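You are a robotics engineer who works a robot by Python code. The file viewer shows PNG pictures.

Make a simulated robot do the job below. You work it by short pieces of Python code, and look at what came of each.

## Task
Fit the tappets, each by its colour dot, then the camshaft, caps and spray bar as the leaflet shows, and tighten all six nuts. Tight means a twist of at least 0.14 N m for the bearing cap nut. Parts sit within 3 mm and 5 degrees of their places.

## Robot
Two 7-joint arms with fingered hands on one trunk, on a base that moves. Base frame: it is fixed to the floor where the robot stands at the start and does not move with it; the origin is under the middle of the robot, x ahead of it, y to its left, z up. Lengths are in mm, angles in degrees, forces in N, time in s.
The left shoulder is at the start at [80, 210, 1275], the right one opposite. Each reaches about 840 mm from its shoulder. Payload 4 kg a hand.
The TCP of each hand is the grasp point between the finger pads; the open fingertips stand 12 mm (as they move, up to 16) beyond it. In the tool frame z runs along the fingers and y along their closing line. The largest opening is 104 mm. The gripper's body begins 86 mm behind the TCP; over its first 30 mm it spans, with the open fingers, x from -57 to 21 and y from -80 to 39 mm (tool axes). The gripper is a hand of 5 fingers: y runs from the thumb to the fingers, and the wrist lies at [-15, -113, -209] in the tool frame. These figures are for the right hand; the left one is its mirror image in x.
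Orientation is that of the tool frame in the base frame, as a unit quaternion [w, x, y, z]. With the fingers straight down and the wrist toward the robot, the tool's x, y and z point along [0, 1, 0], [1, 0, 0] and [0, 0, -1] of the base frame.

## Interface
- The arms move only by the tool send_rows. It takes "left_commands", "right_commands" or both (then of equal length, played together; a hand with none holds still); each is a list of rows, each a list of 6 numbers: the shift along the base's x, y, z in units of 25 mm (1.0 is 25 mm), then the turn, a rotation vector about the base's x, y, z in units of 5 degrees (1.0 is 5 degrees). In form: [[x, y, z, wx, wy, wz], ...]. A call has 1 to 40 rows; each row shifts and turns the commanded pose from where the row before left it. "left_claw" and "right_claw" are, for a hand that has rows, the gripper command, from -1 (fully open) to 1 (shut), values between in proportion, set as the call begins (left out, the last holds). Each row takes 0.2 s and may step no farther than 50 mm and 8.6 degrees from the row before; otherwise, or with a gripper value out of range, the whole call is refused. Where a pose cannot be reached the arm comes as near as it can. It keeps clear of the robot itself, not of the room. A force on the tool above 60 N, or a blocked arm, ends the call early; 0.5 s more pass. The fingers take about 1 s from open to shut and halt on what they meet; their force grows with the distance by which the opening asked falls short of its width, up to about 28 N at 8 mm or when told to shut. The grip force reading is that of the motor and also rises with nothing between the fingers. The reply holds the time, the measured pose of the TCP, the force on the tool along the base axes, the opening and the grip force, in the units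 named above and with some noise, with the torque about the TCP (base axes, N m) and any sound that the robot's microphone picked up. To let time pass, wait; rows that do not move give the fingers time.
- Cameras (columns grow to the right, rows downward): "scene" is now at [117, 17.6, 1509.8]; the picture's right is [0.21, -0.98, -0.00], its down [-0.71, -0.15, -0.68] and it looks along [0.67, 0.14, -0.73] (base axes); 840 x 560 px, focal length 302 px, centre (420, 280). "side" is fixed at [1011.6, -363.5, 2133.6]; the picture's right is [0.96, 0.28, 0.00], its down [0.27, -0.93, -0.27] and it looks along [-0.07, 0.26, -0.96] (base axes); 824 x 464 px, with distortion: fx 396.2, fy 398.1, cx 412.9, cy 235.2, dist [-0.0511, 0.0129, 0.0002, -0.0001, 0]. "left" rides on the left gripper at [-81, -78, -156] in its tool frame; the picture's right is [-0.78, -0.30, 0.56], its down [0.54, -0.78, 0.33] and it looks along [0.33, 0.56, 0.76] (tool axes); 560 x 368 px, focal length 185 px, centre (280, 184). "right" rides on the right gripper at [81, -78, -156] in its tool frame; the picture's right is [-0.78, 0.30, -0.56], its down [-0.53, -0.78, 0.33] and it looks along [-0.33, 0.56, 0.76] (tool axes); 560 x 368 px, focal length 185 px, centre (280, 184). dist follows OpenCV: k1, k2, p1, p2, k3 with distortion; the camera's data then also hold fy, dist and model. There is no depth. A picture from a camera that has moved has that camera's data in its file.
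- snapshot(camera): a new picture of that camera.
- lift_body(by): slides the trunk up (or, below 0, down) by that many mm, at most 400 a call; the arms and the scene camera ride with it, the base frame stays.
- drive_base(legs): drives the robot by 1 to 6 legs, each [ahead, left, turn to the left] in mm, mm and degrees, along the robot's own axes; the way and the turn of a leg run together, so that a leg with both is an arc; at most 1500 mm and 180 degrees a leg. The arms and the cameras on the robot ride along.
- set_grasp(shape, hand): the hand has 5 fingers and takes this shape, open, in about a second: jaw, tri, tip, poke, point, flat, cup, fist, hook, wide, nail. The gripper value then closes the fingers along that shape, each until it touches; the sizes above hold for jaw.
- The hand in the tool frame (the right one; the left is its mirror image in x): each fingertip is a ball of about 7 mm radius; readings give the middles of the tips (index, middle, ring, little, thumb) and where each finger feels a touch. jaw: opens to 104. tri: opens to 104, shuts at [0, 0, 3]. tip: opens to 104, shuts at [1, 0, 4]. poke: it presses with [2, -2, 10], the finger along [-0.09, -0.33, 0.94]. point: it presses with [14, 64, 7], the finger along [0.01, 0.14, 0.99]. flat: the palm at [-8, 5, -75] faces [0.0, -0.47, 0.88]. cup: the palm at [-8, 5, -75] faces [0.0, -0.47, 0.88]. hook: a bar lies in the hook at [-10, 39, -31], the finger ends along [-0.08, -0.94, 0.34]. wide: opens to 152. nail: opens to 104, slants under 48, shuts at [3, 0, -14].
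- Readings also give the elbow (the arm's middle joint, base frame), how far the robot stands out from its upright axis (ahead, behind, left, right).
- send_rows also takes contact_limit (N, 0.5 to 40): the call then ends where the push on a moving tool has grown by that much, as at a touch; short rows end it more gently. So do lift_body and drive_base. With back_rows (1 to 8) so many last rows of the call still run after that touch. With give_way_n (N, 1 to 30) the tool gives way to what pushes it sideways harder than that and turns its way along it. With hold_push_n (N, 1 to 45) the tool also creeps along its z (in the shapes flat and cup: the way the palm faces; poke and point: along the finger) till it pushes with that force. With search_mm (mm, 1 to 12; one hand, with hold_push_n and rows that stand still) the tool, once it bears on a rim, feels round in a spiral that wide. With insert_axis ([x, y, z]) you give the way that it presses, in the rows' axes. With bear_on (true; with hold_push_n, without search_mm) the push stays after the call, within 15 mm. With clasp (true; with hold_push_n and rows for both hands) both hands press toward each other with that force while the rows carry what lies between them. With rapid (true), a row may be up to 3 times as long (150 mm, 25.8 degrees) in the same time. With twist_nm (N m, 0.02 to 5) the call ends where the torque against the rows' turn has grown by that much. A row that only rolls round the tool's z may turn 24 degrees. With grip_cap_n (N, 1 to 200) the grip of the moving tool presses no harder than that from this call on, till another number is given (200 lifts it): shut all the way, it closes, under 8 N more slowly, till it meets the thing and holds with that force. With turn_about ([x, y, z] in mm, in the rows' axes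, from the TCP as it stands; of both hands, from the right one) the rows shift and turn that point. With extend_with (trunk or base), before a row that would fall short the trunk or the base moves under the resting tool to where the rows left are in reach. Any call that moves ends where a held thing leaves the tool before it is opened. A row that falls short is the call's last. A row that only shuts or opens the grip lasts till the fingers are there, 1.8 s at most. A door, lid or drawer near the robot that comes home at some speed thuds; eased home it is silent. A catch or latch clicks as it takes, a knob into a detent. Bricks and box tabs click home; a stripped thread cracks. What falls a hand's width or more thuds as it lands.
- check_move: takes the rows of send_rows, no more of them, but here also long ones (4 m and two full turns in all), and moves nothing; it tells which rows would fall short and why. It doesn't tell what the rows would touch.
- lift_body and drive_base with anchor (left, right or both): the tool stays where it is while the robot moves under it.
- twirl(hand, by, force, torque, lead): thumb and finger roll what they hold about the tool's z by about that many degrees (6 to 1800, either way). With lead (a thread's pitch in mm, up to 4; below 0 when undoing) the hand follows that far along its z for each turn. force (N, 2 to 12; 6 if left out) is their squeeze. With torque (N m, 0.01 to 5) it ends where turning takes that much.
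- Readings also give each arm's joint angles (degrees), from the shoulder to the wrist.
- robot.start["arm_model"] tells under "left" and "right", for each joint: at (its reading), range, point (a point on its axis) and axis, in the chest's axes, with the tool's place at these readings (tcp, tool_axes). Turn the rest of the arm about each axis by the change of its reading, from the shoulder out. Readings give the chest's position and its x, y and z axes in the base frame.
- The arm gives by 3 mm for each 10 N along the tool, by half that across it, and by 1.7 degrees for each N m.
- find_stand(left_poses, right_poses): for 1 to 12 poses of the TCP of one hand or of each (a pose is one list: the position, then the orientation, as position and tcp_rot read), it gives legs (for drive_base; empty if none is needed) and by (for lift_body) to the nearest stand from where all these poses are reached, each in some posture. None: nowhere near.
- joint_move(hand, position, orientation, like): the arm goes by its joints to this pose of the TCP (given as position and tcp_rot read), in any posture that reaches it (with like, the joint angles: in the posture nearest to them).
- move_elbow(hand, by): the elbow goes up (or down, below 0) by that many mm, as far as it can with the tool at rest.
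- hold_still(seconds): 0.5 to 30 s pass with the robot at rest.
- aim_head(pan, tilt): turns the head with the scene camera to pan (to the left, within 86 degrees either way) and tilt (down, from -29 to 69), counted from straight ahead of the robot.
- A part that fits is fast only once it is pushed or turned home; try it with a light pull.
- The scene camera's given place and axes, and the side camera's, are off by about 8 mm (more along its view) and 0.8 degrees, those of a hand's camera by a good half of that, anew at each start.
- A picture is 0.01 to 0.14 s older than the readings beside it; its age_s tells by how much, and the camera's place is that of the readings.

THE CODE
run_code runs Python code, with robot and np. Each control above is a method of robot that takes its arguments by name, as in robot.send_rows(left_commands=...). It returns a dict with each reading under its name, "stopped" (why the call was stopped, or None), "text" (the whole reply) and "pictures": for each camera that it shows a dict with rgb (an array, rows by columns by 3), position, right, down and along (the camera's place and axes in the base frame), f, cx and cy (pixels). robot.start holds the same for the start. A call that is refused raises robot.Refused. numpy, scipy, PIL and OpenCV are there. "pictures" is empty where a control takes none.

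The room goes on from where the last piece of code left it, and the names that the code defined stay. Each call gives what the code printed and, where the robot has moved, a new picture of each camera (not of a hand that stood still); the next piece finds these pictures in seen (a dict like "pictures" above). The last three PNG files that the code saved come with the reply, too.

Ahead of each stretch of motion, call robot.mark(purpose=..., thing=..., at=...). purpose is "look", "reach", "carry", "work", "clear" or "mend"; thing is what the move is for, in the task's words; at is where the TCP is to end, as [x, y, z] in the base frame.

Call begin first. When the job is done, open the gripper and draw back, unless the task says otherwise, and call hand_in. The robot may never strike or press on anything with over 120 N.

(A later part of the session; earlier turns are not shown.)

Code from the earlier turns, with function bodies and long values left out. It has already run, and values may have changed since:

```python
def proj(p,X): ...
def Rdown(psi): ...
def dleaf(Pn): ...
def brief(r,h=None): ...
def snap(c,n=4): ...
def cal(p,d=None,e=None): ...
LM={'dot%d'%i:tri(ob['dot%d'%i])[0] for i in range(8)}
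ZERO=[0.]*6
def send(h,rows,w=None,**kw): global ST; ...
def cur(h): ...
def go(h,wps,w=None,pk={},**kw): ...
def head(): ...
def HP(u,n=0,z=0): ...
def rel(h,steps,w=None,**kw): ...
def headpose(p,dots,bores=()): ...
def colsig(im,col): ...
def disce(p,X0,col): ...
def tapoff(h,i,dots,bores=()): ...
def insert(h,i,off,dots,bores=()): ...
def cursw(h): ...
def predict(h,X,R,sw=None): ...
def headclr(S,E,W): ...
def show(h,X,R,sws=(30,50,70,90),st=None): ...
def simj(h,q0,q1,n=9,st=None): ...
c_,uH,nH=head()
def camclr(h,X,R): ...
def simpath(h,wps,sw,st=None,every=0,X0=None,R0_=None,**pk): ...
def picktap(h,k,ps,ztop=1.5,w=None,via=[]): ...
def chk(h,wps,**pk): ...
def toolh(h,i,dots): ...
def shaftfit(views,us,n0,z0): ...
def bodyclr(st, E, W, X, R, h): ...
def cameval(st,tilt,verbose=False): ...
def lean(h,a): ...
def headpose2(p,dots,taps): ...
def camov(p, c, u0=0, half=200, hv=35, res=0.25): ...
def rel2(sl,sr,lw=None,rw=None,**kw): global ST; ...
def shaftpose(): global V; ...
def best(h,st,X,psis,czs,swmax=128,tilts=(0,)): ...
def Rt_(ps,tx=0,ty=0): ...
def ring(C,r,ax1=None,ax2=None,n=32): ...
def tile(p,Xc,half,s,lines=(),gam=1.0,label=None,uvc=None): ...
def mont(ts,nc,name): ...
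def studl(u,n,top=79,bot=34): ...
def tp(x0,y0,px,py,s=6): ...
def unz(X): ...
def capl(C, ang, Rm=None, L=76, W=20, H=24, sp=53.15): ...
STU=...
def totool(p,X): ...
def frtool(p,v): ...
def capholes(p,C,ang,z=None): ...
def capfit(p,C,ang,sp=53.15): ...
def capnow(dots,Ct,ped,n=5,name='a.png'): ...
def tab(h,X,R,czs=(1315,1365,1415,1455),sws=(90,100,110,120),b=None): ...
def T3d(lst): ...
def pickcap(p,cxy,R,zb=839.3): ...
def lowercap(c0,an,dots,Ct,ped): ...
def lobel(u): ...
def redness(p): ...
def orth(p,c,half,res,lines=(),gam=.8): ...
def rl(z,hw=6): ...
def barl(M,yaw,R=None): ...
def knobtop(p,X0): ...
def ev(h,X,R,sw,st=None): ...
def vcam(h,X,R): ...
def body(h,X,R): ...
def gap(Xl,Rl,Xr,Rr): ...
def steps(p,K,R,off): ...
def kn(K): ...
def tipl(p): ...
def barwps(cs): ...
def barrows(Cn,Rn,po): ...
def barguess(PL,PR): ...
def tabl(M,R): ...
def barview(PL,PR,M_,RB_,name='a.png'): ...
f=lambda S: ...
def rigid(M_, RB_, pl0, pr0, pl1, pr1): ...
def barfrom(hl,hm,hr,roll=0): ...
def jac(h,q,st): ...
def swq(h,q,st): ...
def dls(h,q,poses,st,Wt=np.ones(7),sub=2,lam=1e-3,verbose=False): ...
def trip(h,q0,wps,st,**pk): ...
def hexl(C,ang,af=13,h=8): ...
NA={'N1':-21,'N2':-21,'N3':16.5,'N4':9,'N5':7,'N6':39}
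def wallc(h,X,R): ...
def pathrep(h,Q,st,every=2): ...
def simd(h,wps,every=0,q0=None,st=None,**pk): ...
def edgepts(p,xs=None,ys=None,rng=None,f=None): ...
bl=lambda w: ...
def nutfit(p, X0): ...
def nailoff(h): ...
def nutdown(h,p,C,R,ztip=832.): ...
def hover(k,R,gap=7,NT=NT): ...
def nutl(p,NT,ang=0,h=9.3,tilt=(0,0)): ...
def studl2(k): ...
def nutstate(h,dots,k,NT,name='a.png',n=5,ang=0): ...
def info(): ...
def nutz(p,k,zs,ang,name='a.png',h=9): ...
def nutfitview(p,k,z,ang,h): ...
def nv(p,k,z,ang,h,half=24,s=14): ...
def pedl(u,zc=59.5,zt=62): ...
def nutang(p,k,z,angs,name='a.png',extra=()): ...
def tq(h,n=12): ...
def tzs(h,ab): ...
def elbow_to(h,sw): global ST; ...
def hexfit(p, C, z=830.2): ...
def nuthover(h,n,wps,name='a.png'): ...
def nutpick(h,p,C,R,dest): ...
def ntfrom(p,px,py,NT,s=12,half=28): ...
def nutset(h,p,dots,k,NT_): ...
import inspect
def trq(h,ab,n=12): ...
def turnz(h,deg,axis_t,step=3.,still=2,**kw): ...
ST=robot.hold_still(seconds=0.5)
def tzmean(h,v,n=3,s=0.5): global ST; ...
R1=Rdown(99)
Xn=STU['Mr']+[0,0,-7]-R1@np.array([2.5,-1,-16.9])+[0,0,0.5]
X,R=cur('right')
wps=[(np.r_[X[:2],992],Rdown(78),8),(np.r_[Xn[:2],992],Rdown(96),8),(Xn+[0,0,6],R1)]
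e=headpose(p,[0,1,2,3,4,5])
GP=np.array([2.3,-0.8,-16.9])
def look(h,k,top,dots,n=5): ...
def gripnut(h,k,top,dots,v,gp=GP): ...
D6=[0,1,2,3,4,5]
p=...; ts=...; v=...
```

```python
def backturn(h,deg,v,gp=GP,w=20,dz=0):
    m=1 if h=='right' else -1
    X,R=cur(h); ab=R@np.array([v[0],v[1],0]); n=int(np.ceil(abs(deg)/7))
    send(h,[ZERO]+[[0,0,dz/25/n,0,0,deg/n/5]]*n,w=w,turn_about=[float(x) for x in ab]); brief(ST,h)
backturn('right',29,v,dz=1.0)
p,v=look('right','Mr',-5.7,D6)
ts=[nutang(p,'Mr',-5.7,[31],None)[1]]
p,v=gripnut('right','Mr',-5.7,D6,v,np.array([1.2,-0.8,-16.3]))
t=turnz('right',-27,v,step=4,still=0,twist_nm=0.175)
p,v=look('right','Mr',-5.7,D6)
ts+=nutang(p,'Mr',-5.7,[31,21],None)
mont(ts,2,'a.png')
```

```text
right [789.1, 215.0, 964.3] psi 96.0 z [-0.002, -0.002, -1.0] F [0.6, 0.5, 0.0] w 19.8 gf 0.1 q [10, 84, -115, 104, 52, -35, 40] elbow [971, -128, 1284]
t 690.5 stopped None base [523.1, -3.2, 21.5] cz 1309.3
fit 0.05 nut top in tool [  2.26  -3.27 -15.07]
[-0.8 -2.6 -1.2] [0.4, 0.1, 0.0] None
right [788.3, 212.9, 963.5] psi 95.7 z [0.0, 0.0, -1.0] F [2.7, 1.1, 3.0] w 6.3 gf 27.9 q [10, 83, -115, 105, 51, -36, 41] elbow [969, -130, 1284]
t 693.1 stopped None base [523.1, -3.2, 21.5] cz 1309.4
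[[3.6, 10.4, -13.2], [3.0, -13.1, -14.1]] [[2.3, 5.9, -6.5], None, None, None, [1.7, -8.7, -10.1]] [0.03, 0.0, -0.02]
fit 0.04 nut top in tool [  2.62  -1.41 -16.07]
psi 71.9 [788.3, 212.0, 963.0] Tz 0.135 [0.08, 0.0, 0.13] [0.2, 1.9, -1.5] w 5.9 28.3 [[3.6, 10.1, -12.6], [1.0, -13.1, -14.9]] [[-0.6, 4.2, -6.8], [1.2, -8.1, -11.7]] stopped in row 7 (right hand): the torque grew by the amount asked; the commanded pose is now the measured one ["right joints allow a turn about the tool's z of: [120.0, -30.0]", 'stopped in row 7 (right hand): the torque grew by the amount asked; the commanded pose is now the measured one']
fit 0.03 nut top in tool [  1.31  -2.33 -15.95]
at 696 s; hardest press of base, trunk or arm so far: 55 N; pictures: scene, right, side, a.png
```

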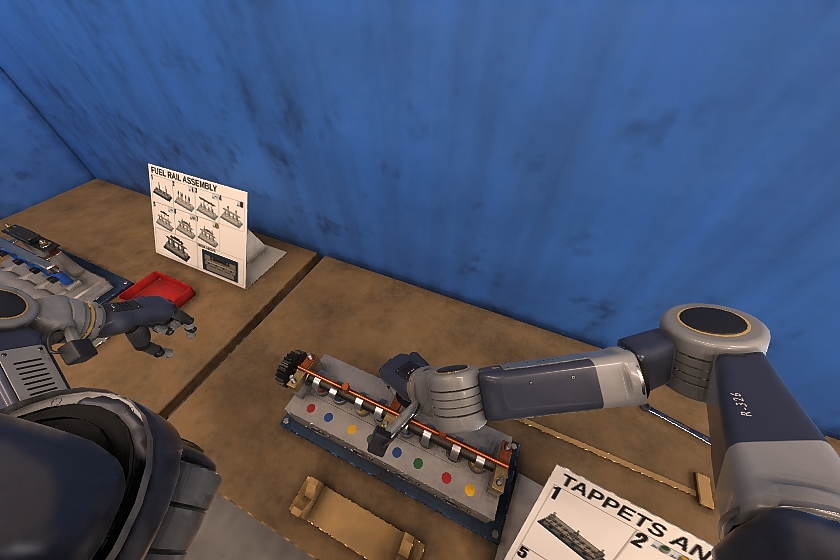

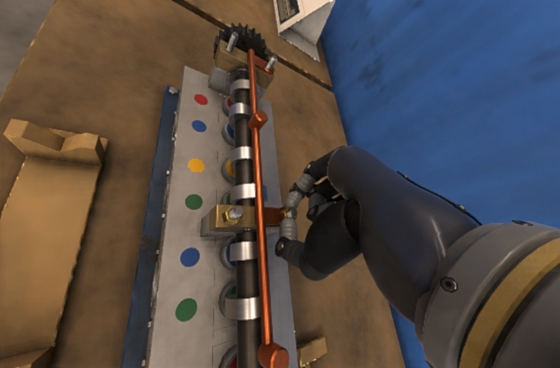

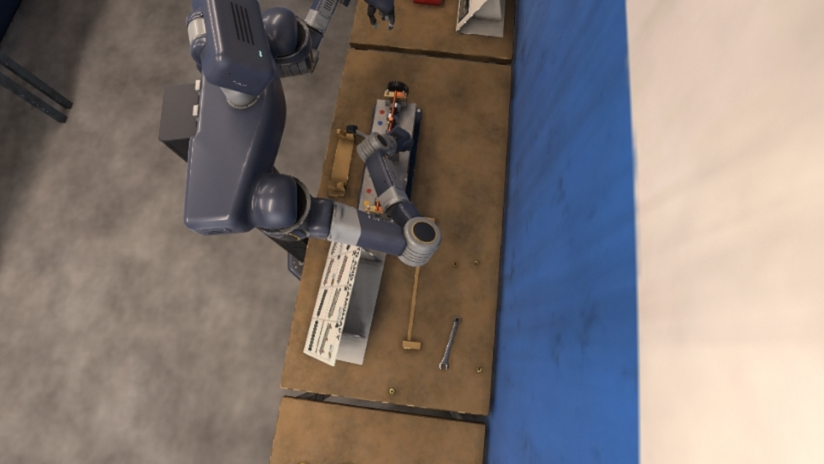

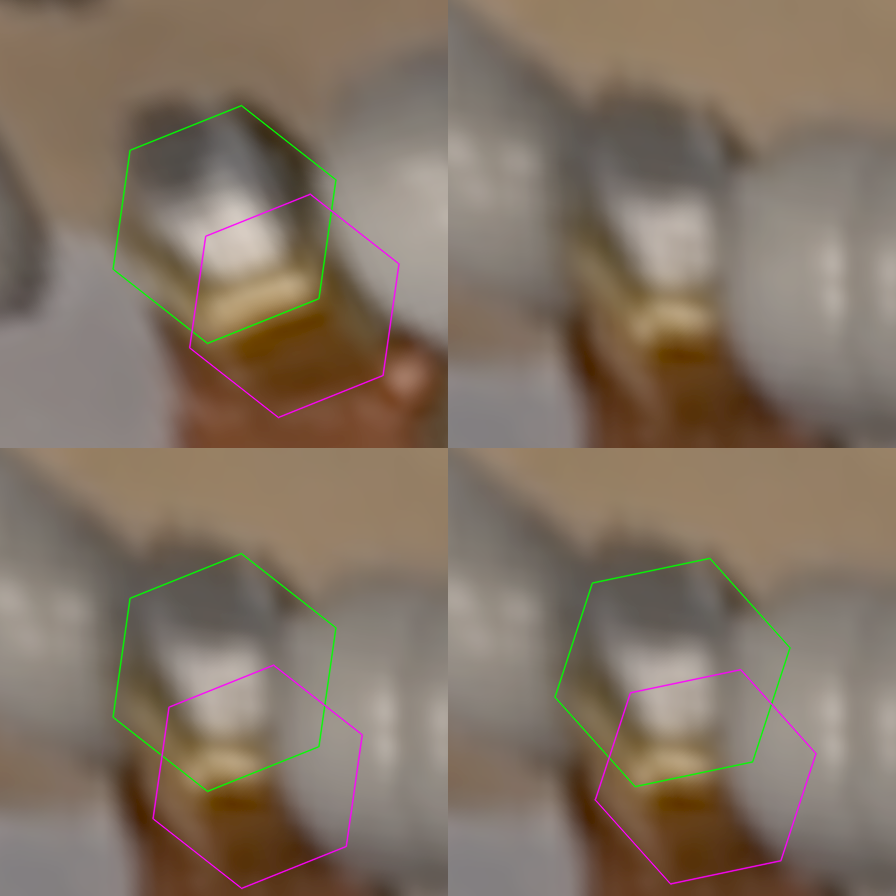

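```python
t=turnz('right',-16,v,step=4,still=0,twist_nm=0.075)
p,v=look('right','Mr',-5.7,D6)
ts=nutang(p,'Mr',-5.7,[21,16,11,6,1])
```

```text
psi 62.3 [788.4, 211.8, 962.9] Tz 0.231 [0.06, 0.0, 0.23] [-0.3, 0.3, 0.8] w 5.9 27.8 [[3.7, 10.3, -12.0], [1.0, -13.1, -14.9]] [[-0.6, 5.0, -7.0], [1.9, -7.9, -11.5]] stopped in row 3 (right hand): the torque grew by the amount asked; the commanded pose is now the measured one ["right joints allow a turn about the tool's z of: [110.0, -40.0]", 'stopped in row 3 (right hand): the torque grew by the amount asked; the commanded pose is now the measured one']
fit 0.03 nut top in tool [  1.21  -2.55 -15.87]
at 697 s; hardest press of base, trunk or arm so far: 55 N; pictures: scene, right, side, a.png
```

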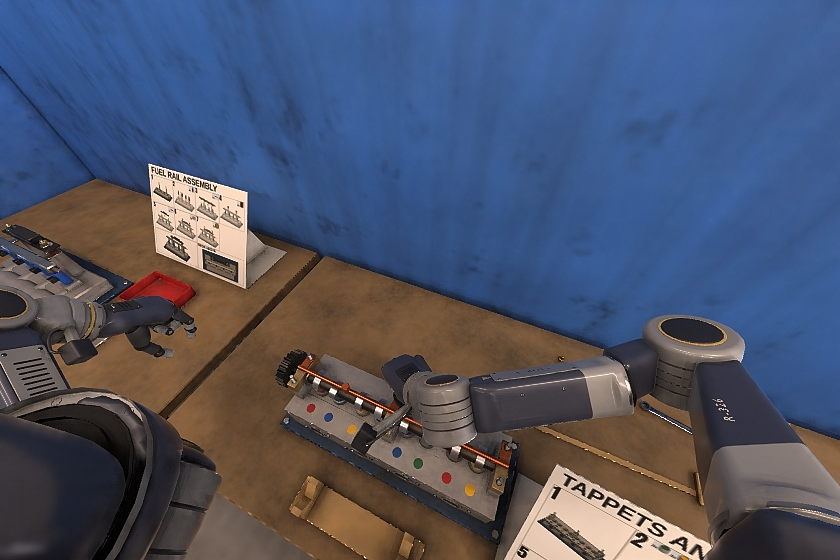

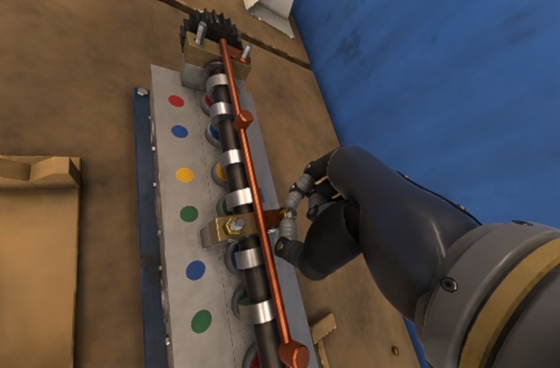

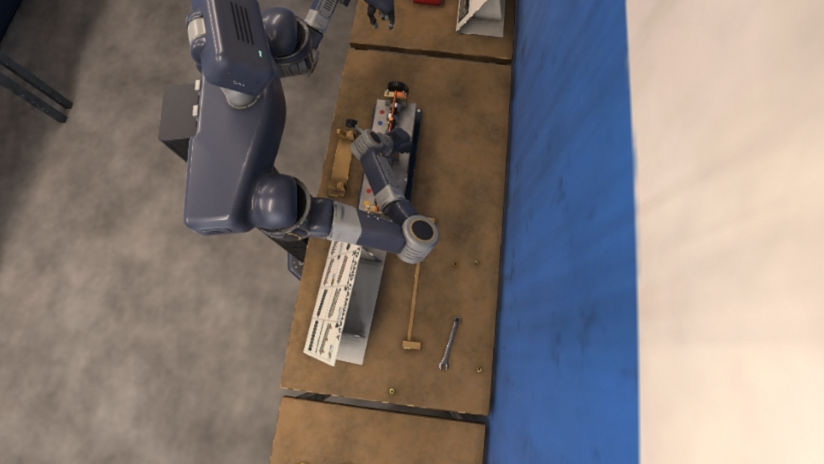

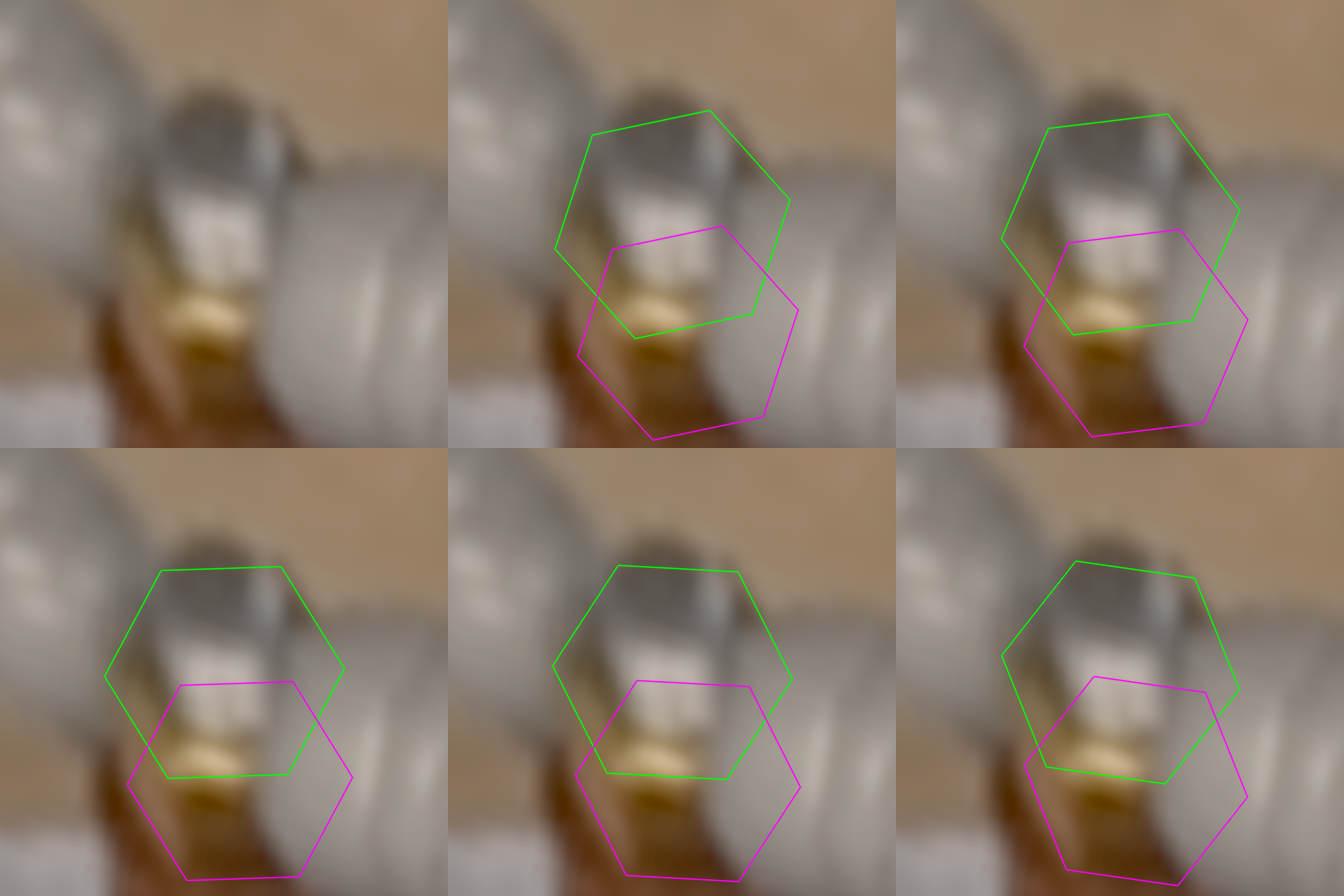

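```python
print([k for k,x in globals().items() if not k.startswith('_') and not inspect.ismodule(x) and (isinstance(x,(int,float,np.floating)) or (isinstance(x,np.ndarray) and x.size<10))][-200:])
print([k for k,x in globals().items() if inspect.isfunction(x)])
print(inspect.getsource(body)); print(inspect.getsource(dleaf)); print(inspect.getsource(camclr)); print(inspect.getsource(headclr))
```

```text
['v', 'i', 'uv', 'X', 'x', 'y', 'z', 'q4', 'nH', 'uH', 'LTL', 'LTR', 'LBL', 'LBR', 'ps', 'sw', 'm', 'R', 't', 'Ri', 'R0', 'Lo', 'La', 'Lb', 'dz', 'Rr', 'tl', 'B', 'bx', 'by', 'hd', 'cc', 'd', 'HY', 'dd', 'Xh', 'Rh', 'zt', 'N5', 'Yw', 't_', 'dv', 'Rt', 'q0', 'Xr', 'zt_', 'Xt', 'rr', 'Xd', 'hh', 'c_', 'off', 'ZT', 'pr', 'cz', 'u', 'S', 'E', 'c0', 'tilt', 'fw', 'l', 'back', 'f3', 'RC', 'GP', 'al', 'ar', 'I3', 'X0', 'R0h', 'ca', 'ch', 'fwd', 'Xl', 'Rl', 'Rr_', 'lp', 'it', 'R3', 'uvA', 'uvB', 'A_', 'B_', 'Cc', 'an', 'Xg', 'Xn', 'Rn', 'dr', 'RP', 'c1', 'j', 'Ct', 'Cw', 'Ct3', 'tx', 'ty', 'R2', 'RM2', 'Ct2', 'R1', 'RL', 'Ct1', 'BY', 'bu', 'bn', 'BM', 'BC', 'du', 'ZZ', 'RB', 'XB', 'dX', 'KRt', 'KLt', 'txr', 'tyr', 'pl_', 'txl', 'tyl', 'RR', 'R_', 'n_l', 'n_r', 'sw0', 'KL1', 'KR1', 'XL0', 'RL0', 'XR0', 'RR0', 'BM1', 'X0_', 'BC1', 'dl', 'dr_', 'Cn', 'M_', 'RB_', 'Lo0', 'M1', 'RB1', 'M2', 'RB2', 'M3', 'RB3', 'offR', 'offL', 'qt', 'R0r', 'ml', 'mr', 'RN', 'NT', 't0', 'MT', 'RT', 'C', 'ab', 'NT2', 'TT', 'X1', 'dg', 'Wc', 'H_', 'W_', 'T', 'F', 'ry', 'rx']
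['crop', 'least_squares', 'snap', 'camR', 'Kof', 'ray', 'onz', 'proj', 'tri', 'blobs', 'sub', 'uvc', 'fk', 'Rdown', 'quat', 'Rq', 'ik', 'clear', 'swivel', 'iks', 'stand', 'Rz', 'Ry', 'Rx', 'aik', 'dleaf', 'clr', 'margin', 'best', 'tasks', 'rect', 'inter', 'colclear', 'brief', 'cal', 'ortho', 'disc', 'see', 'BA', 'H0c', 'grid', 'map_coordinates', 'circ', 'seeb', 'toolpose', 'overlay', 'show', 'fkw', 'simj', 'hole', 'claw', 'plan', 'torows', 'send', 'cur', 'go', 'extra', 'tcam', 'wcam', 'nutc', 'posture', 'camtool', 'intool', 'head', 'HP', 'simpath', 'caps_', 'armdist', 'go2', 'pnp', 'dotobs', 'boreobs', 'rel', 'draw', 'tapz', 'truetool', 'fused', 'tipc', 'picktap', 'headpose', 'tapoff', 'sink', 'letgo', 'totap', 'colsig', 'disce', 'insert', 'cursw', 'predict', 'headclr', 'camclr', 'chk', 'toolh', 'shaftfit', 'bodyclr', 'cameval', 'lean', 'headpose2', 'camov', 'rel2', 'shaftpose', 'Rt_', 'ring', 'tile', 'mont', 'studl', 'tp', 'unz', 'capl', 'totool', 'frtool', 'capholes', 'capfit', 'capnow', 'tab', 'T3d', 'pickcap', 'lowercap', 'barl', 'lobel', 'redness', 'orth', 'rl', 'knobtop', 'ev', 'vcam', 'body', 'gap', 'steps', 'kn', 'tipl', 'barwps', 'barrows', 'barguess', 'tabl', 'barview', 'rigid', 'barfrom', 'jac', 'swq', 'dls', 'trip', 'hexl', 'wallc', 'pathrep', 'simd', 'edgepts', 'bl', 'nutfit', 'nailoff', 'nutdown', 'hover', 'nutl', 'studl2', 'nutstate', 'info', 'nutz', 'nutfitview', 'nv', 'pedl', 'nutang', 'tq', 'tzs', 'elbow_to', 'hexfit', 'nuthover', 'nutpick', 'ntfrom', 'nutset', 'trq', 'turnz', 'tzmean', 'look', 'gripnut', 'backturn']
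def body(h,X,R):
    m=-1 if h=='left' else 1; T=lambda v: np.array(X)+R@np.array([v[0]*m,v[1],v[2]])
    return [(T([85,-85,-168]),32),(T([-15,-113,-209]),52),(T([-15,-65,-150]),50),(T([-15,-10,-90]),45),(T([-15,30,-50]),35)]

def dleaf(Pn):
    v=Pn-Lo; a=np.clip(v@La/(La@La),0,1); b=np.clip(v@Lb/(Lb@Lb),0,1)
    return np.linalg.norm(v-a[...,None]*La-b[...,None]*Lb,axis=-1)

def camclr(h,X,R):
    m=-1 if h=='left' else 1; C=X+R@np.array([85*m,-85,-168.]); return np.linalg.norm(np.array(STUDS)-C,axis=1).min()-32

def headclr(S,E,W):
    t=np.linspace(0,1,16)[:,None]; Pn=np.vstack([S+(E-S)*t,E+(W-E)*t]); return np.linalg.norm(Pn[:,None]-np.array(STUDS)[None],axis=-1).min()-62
at 697 s; hardest press of base, trunk or arm so far: 55 N; pictures: none, as the robot has not moved
```

```python
ZH=np.array([0,0,1.])
def gearl(u0,u1,r,zc): return [ring(HP(u0,0,zc),r,nH,ZH),(ring(HP(u1,0,zc),r,nH,ZH),(255,0,255))]
c=[]
for k,x in list(globals().items()):
    if isinstance(x,dict) and 'rgb' in x and x.get('cam') in('right','left'):
        try:
            uv=proj(cal(x),HP(235,0,70))[0]; dd=np.linalg.norm(x['position']-HP(235,0,70)); al=(HP(235,0,70)-x['position'])@np.array(x['along'])
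            if al>0 and 20<uv[0]<540 and 20<uv[1]<350: c.append((round(dd),k,x['cam'],np.round(uv),np.round(unz(x['position'])),round(x['reply'].get('t',0)) if 'reply' in x else None))
        except Exception as e: pass
c.sort(key=lambda x:x[0]); 
for x in c[:25]: print(x)
```

```text
(176, 'H8', 'right', array([265., 203.]), array([269., -78., 224.]), 0)
(203, 'S7', 'right', array([211.,  33.]), array([ 100., -109.,  177.]), 0)
(204, 'S6', 'right', array([208.,  32.]), array([  99., -107.,  179.]), 0)
(216, 'S5', 'right', array([205.,  55.]), array([  99., -108.,  198.]), 0)
(219, 'H7', 'right', array([251., 215.]), array([272., -80., 270.]), 0)
(288, 'UL', 'left', array([408.,  79.]), array([ 354., -156.,  282.]), 0)
(298, 'p', 'right', array([221.,  26.]), array([-14., -82., 213.]), 0)
(300, 'U7', 'right', array([228.,  21.]), array([-16., -82., 212.]), 0)
(304, 'U5', 'right', array([230.,  30.]), array([-19., -79., 218.]), 0)
(304, 'U6', 'right', array([230.,  29.]), array([-19., -81., 216.]), 0)
(310, 'U4', 'right', array([229.,  35.]), array([-21., -82., 226.]), 0)
(319, 'U3', 'right', array([251.,  44.]), array([ -11., -135.,  222.]), 0)
(320, 'U2', 'right', array([251.,  45.]), array([ -11., -135.,  224.]), 0)
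(321, 'P8', 'left', array([132., 281.]), array([-54., -74., 190.]), 0)
(324, 'U1', 'right', array([250.,  51.]), array([  -9., -138.,  231.]), 0)
(331, 'U8', 'right', array([282.,  57.]), array([-53., -69., 217.]), 0)
(333, 'U9', 'right', array([289.,  58.]), array([-59., -65., 212.]), 0)
(412, 'PR2', 'right', array([175.,  26.]), array([-116.,  -74.,  272.]), 0)
(414, 'PR', 'right', array([178.,  32.]), array([-112.,  -77.,  281.]), 0)
at 697 s; hardest press of base, trunk or arm so far: 55 N; pictures: none, as the robot has not moved
```

```python
def gv(u0,u1,r):
    ts=[]
    for k,hf in (('H8',70),('S5',56),('UL',40),('P8',40)):
        x=globals()[k]; s=560//(2*hf); ts.append(tile(x,HP(228,0,50),hf,s,gearl(u0,u1,r,35.5)+studl2('Lf')+studl2('Lr'),.5,k))
    mont(ts,2,'a.png')
gv(232,246,45)
```

```text
at 697 s; hardest press of base, trunk or arm so far: 55 N; pictures: a.png
```

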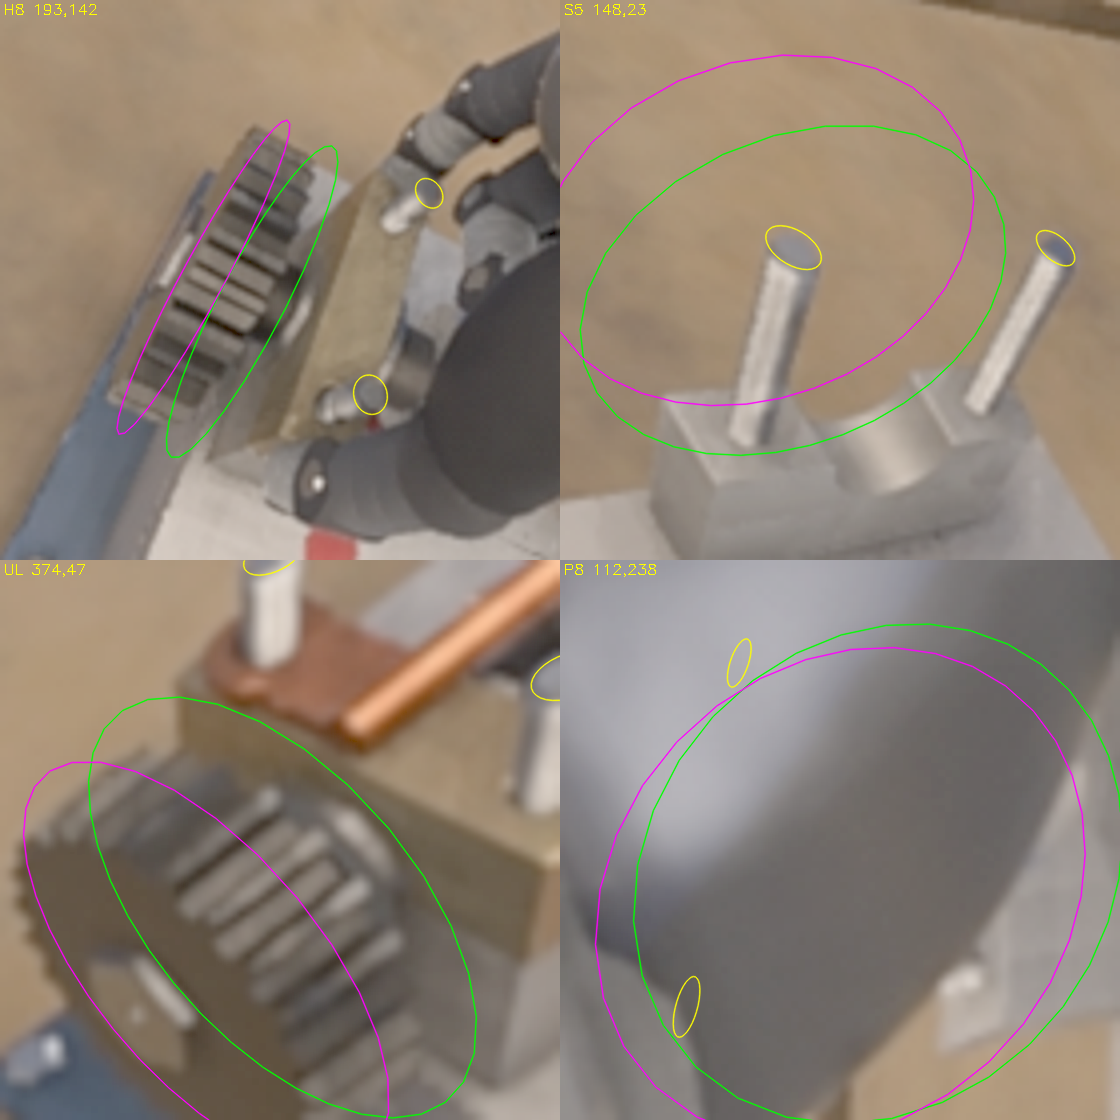

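```python
def gv(u0,u1,r):
    ts=[]
    for k,hf in (('H8',56),('UL',40),('p',28),('U1',28)):
        x=globals()[k]; s=560//(2*hf); ts.append(tile(x,HP(236,0,50),hf,s,gearl(u0,u1,r,35.5)+studl2('Lf')+studl2('Lr'),.5,k))
    mont(ts,2,'a.png')
gv(236,253,40)
```

```text
at 697 s; hardest press of base, trunk or arm so far: 55 N; pictures: a.png
```

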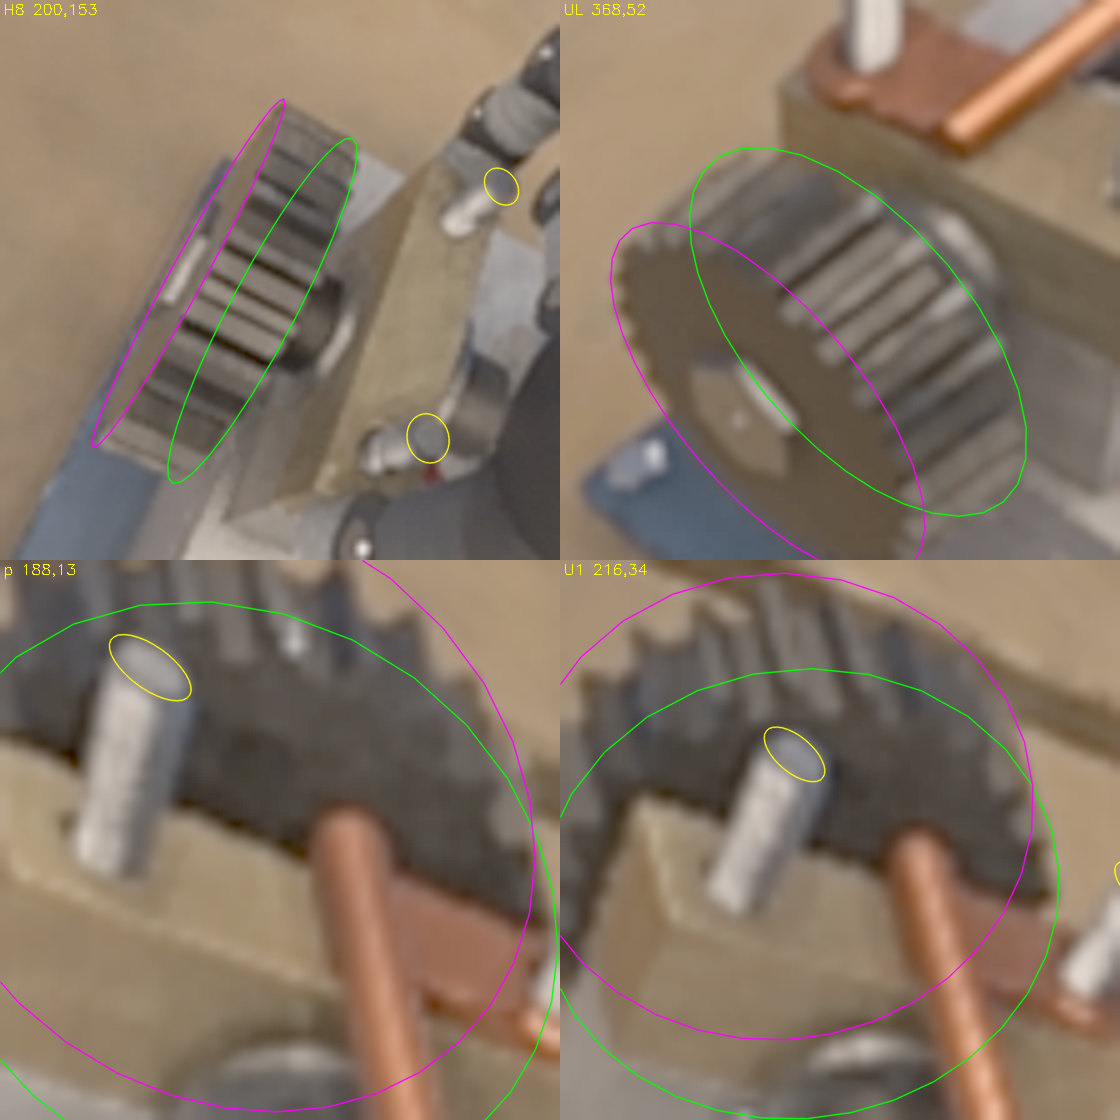

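```python
print(LM['N5'],NA['N5'],LM['N6'],NA['N6'])
for k in ('Lr','Lf'):
    for ps in (105,90,75,60,45):
        print(k,ps,ev('right',STU[k]+[0,0,-24],Rdown(ps),100),ev('right',STU[k]+[0,0,-24],Rdown(ps),115))
for ps in (-53,-45,-38,7):
    Xg=np.r_[LM['N5'][:2],816.]; print(ps,wallc('right',Xg,Rdown(ps)),[ev('right',Xg,Rdown(ps),sw) for sw in (95,110)])
```

```text
[1232.06369957 -370.54900529  829.9612022 ] 7 [ 988.36407083 -506.92424694  829.9612022 ] 39
Lr 105 (132, 316, 41, 146, 140, [-27, 80, -106, 54, 93, -34, -2]) (156, 316, 28, 148, 140, [-30, 86, -119, 54, 108, -28, -4])
Lr 90 (133, 310, 40, 143, 134, [-28, 81, -107, 59, 71, -37, 32]) (159, 310, 27, 145, 134, [-31, 87, -120, 59, 81, -30, 35])
Lr 75 (134, 314, 40, 146, 129, [-31, 81, -107, 61, 58, -45, 57]) (161, 314, 27, 148, 129, [-34, 88, -120, 61, 67, -38, 62])
Lr 60 (135, 327, 40, 147, 127, [-35, 81, -107, 59, 52, -55, 75]) (162, 327, 27, 147, 127, [-38, 87, -120, 59, 62, -49, 80])
Lr 45 (137, 348, 41, 141, 127, [-40, 80, -106, 54, 52, -64, 88]) (162, 348, 28, 141, 127, [-43, 87, -119, 54, 63, -59, 92])
Lf 105 (134, 312, 40, 145, 155, [-30, 81, -107, 61, 81, -34, 14]) (160, 312, 27, 148, 155, [-33, 88, -120, 61, 94, -27, 14])
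Lf 90 (135, 310, 40, 144, 155, [-31, 81, -107, 64, 63, -40, 44]) (163, 310, 27, 145, 155, [-35, 88, -120, 64, 71, -33, 50])
Lf 75 (137, 318, 39, 147, 155, [-35, 81, -108, 65, 53, -49, 66]) (165, 318, 27, 150, 155, [-38, 88, -120, 65, 62, -43, 72])
Lf 60 (139, 335, 40, 154, 155, [-40, 81, -107, 62, 50, -59, 82]) (166, 335, 27, 155, 155, [-43, 88, -120, 62, 60, -53, 87])
Lf 45 (142, 359, 41, 155, 155, [-45, 80, -106, 57, 51, -69, 94]) (168, 359, 28, 155, 155, [-48, 87, -119, 57, 63, -63, 98])
-53 -12 [(49, 285, 28, 293, 468, [52, 62, -103, 30, 43, -46, 84]), (73, 285, 28, 299, 468, [51, 66, -117, 30, 54, -43, 87])]
-45 4 [(44, 274, 31, 297, 453, [56, 62, -104, 33, 42, -42, 77]), (70, 274, 29, 302, 453, [54, 66, -118, 33, 53, -38, 81])]
-38 11 [(39, 265, 33, 299, 441, [59, 62, -105, 35, 44, -37, 70]), (68, 265, 29, 305, 441, [57, 67, -118, 35, 54, -34, 75])]
7 -9 [(32, 246, 22, 302, 406, [62, 62, -102, 24, 115, -27, -41]), (53, 246, 22, 306, 406, [61, 65, -116, 24, 133, -25, -45])]
at 697 s; hardest press of base, trunk or arm so far: 55 N; pictures: none, as the robot has not moved
```

```python
X,R=cur('right')
robot.mark(purpose='clear',thing='bearing cap nut',at=[float(x) for x in X+[0,0,32]])
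rel('right',[[0,0,0],[0,0,2],[0,0,10],[0,0,14],[0,0,6]],w=23); brief(ST,'right'); print(cursw('right'))
p,v=look('right','Mr',-5.7,D6); ts=nutang(p,'Mr',-5.7,[16,11,6,1,-4])
elbow_to('right',106)
R5=Rdown(-40); Xh=LM['N5']+[0,0,26]-R5@np.array([2.3,-.6,0])
wps=[([985,70,1010],Rdown(-5),110),([1160,-215,935],Rdown(-28),80),(Xh+[0,0,30]-8*nH,R5,20),(Xh,R5)]
m,Q=simd('right',wps,2)
```

```text
right [787.1, 212.5, 995.1] psi 61.9 z [-0.005, 0.012, -1.0] F [0.5, 0.9, -0.5] w 22.6 gf 0.1 q [6, 71, -103, 112, 32, -73, 75] elbow [956, -117, 1217]
t 699.7 stopped None base [523.1, -3.2, 21.5] cz 1312.6
81.14756358929675
fit 0.05 nut top in tool [ 0.18 -2.15 15.98]
swivel 103
0 [791 210 995] tilt 1 sw 103 [   1   88 -115  112   37  -63   93] [120 141  32  63 179 158 333  12]
2 [827 184 998] tilt 1 sw 102 [   6   88 -115  114   37  -69  100] [114 125  32  69 178 153 300  50]
4 [ 871  152 1001] tilt 0 sw 102 [  12   88 -115  115   39  -76  107] [110 110  32  76 177 156 260 105]
6 [ 916  120 1005] tilt 0 sw 102 [  17   88 -113  114   42  -81  112] [111 105  33  81 176 161 222 152]
8 [ 964   82 1006] tilt 0 sw 102 [  23   88 -112  111   45  -84  116] [117 110  31  84 178 183 185 165]
10 [1016   17  996] tilt 0 sw 104 [  34   89 -115  109   45  -81  117] [114 113  32  81 174 213 148 198]
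12 [1061  -53  978] tilt 0 sw 108 [  46   89 -119  106   42  -73  114] [123 125  28  73 181 215 118 248]
14 [1104 -124  959] tilt 0 sw 112 [  54   89 -122   99   42  -65  109] [147 152  25  65 210 243  89 312]
16 [1146 -195  940] tilt 0 sw 115 [  59   88 -124   88   44  -56  104] [153 184  23  56 256 293  62 383]
18 [1181 -269  918] tilt 0 sw 117 [  62   85 -126   75   48  -49   97] [147 213  21  49 309 351  42 454]
20 [1211 -345  895] tilt 0 sw 119 [  62   81 -126   59   55  -42   88] [134 240  21  42 321 417  27 527]
22 [1229 -373  863] tilt 0 sw 119 [  59   75 -126   44   59  -37   81] [113 258  21  37 319 446  15 563]
23 [1231 -373  856] tilt 0 sw 119 [  58   74 -126   42   60  -36   80] [109 261  21  36 318 447  14 565]
rows 24 min arm,hand,margin,|q6|,head,cam,wall,stud [109 105  21  36 174 153  14  12]
at 701 s; hardest press of base, trunk or arm so far: 55 N; pictures: scene, right, side, a.png
```

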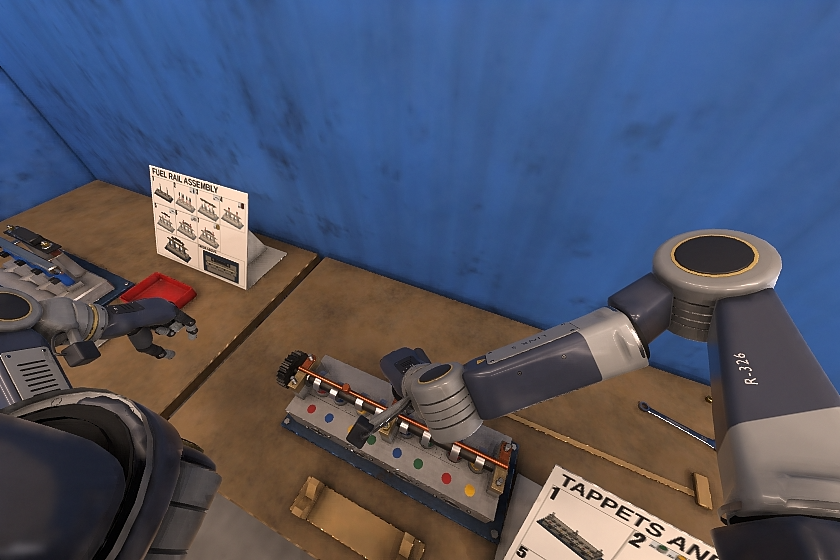

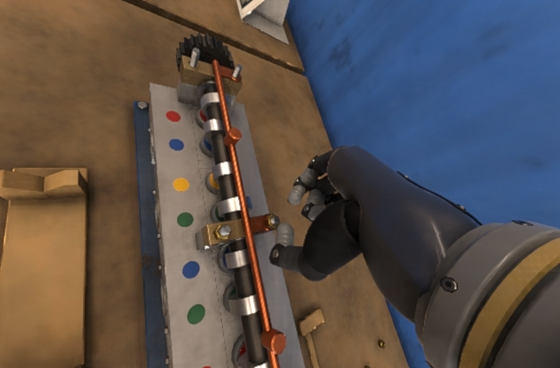

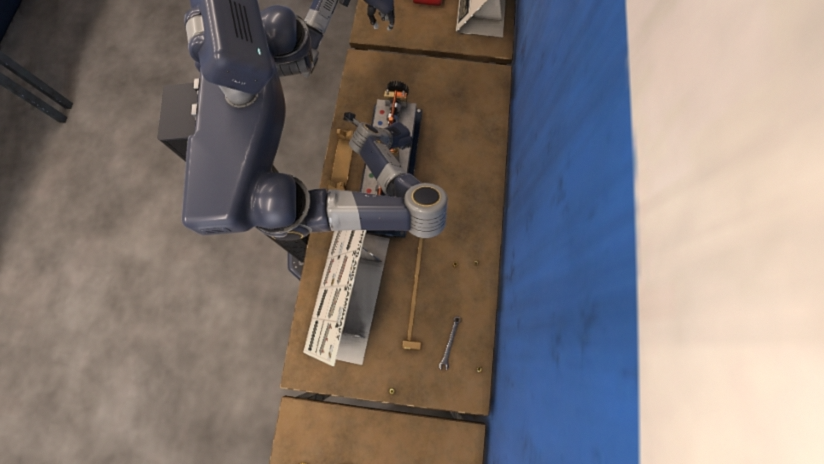

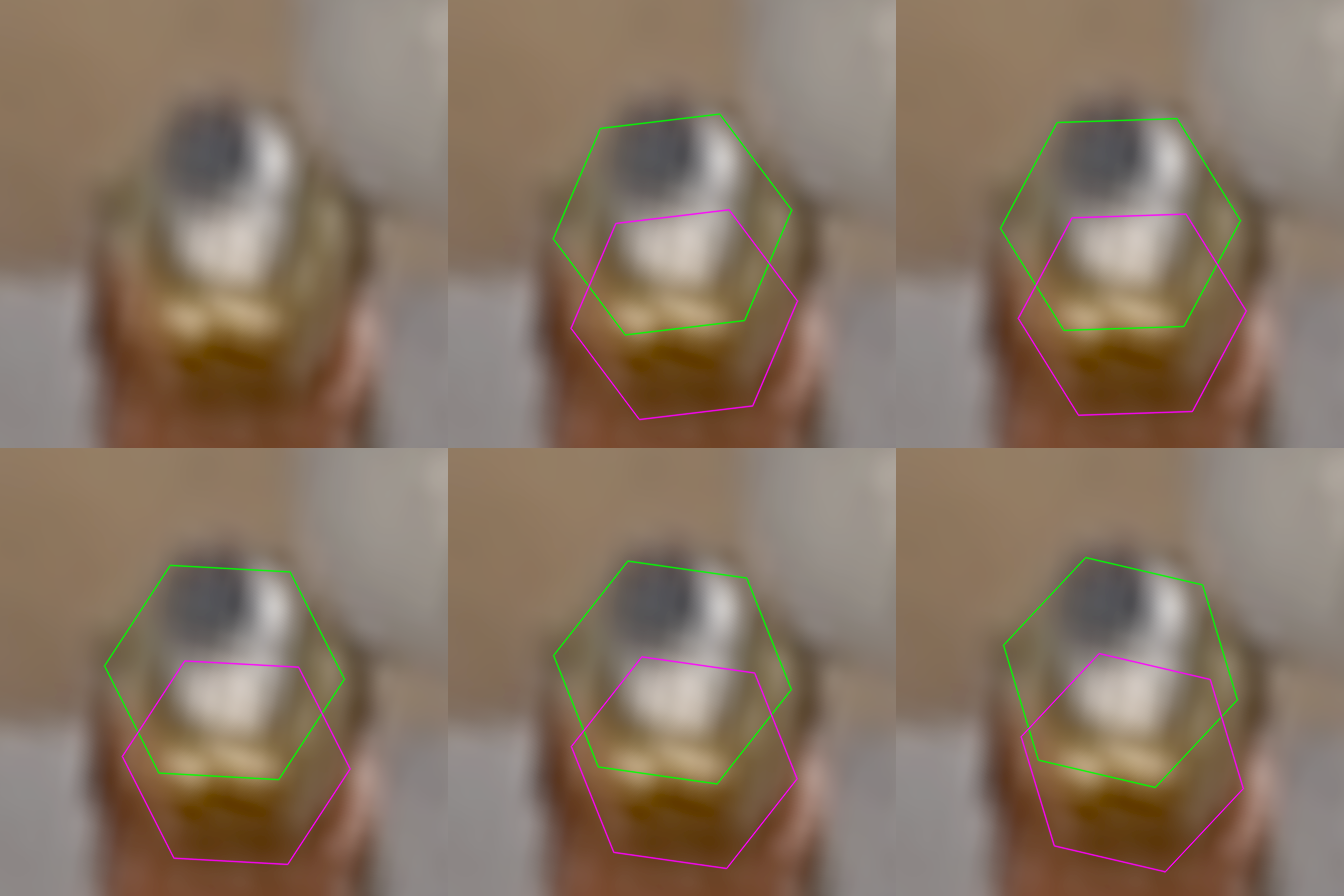

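```python
wps=[([985,70,1010],Rdown(-5),110),([1155,-215,935],Rdown(-28),80),(Xh+[0,0,32]-14*nH,R5,20),(Xh,R5)]
p,C=nuthover('right','N5',wps); print(ST['right_force'],wallc('right',*cur('right')))
```

```text
right [1233.0, -370.9, 856.7] psi -39.8 z [0.001, -0.006, -1.0] F [0.3, -0.1, 0.1] w 22.4 gf 0.1 q [59, 72, -121, 43, 54, -38, 80] elbow [892, -358, 1237]
t 706.6 stopped None base [523.1, -3.2, 21.5] cz 1317.8
sw 113 []
[1233.2 -369.6  830.2] [1.1 0.9 0.2]
[0.3, -0.1, 0.1] 11
at 707 s; hardest press of base, trunk or arm so far: 55 N; pictures: scene, right, side, a.png
```

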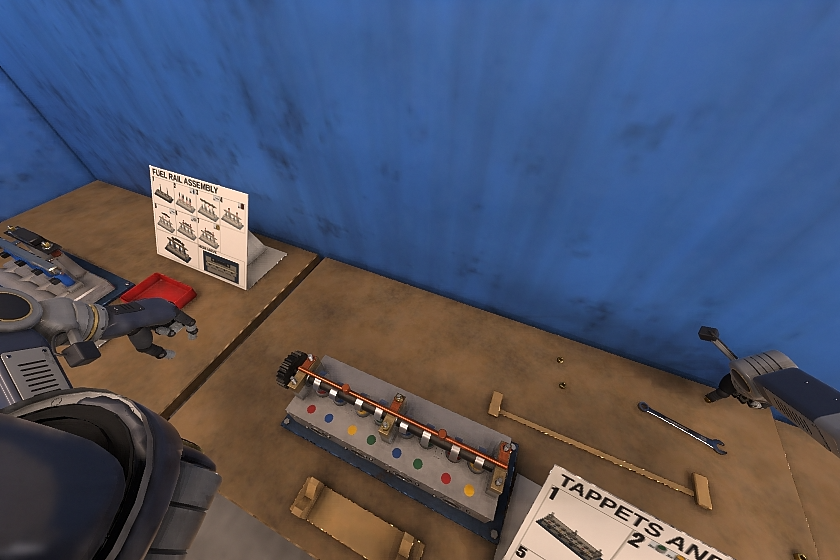

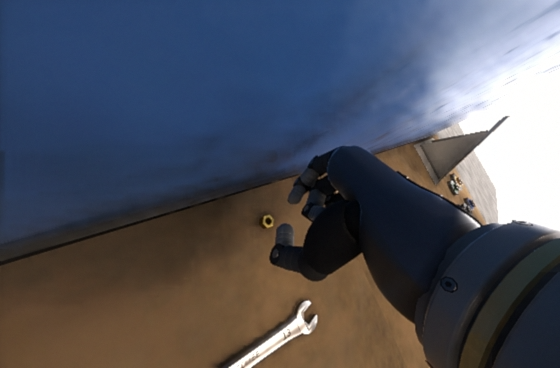

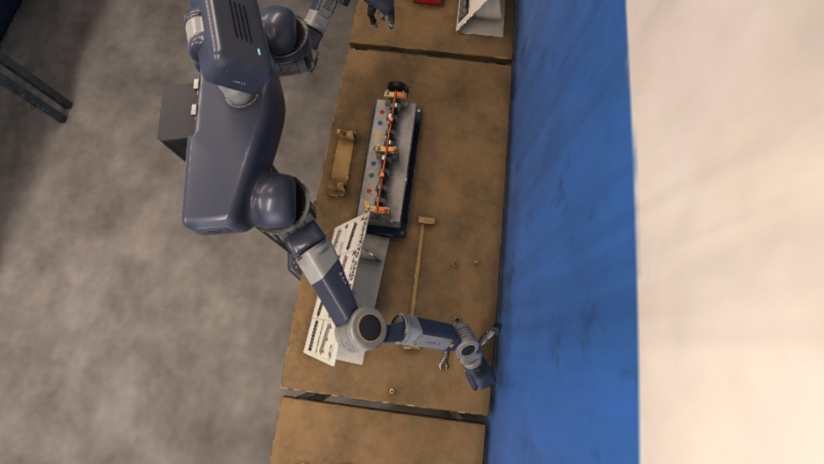

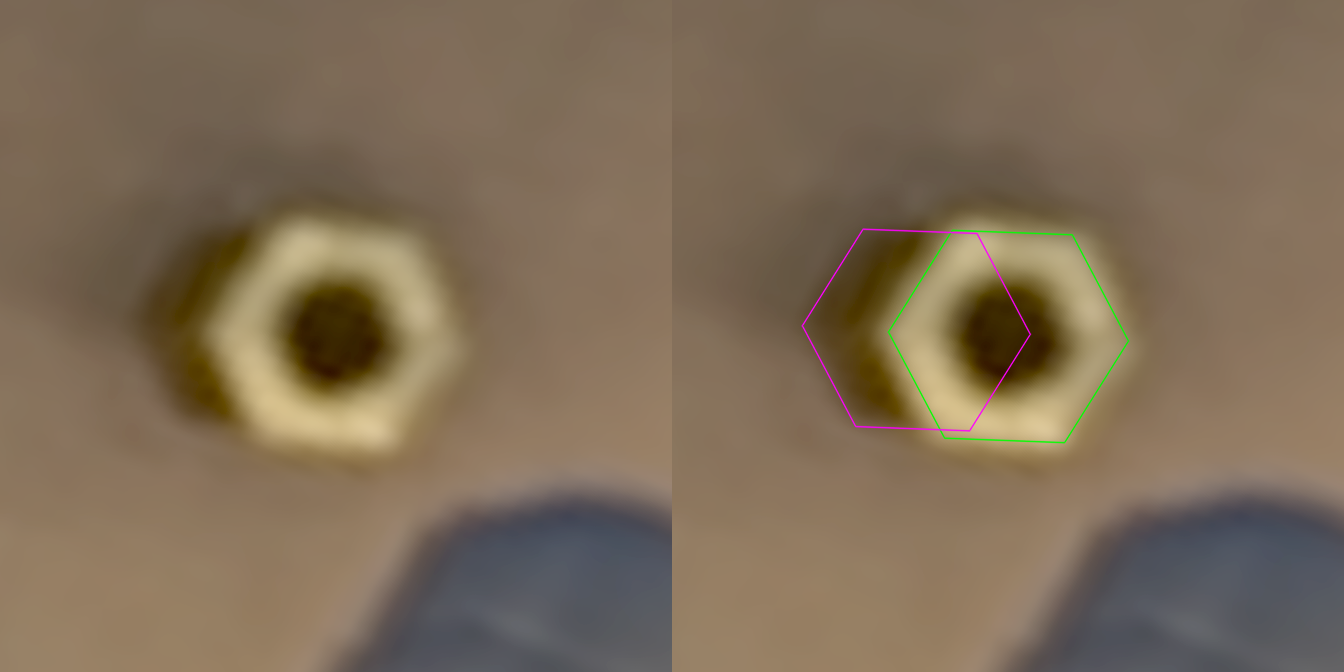

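```python
R5=Rdown(-44); print(wallc('right',np.r_[C[:2],816]-R5@np.array([2.3,-.6,0]),R5))
G2=nutpick('right',p,C,R5,'Lr')
```

```text
7
[ -0.7  -1.  -40.5] [ 0.45 -0.   -4.24]
right [1230.3, -373.3, 818.0] psi -44.4 z [-0.002, 0.004, -1.0] F [0.0, -0.4, 0.1] w 22.4 gf 0.0 q [54, 67, -121, 33, 56, -36, 81] elbow [899, -337, 1206]
t 707.8 stopped None base [523.1, -3.2, 21.5] cz 1316.6
right [1230.8, -372.7, 811.8] psi -44.4 z [0.0, 0.004, -1.0] F [0.0, -1.0, 2.5] w 23.3 gf 0.0 q [53, 66, -121, 32, 56, -36, 81] elbow [898, -331, 1203]
t 709.3 stopped None base [523.1, -3.2, 21.5] cz 1316.6
[[3.4, 19.1, -14.1], [1.5, -19.2, -15.1]] [[5.9, 14.5, -6.4], None, None, None, None]
nut in tool [  4.2  -0.3 -18.2]
right [1230.6, -373.0, 813.1] psi -44.4 z [-0.002, 0.004, -1.0] F [0.4, -0.8, 2.3] w 11.9 gf 4.9 q [53, 66, -121, 31, 57, -36, 80] elbow [902, -330, 1205]
t 710.2 stopped None base [523.1, -3.2, 21.5] cz 1316.7
right [1231.4, -373.8, 832.1] psi -44.4 z [-0.003, 0.001, -1.0] F [-0.1, -0.3, 0.0] w 9.1 gf 5.0 q [56, 69, -121, 36, 55, -38, 82] elbow [896, -346, 1214]
t 711.2 stopped None base [523.1, -3.2, 21.5] cz 1316.6
[[4.0, 10.8, -13.7], [2.4, -12.9, -16.3]] [[4.1, 5.7, -13.6], None, None, None, [2.2, -7.0, -15.5]]
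at 711 s; hardest press of base, trunk or arm so far: 55 N; pictures: scene, right, side, a.png
```

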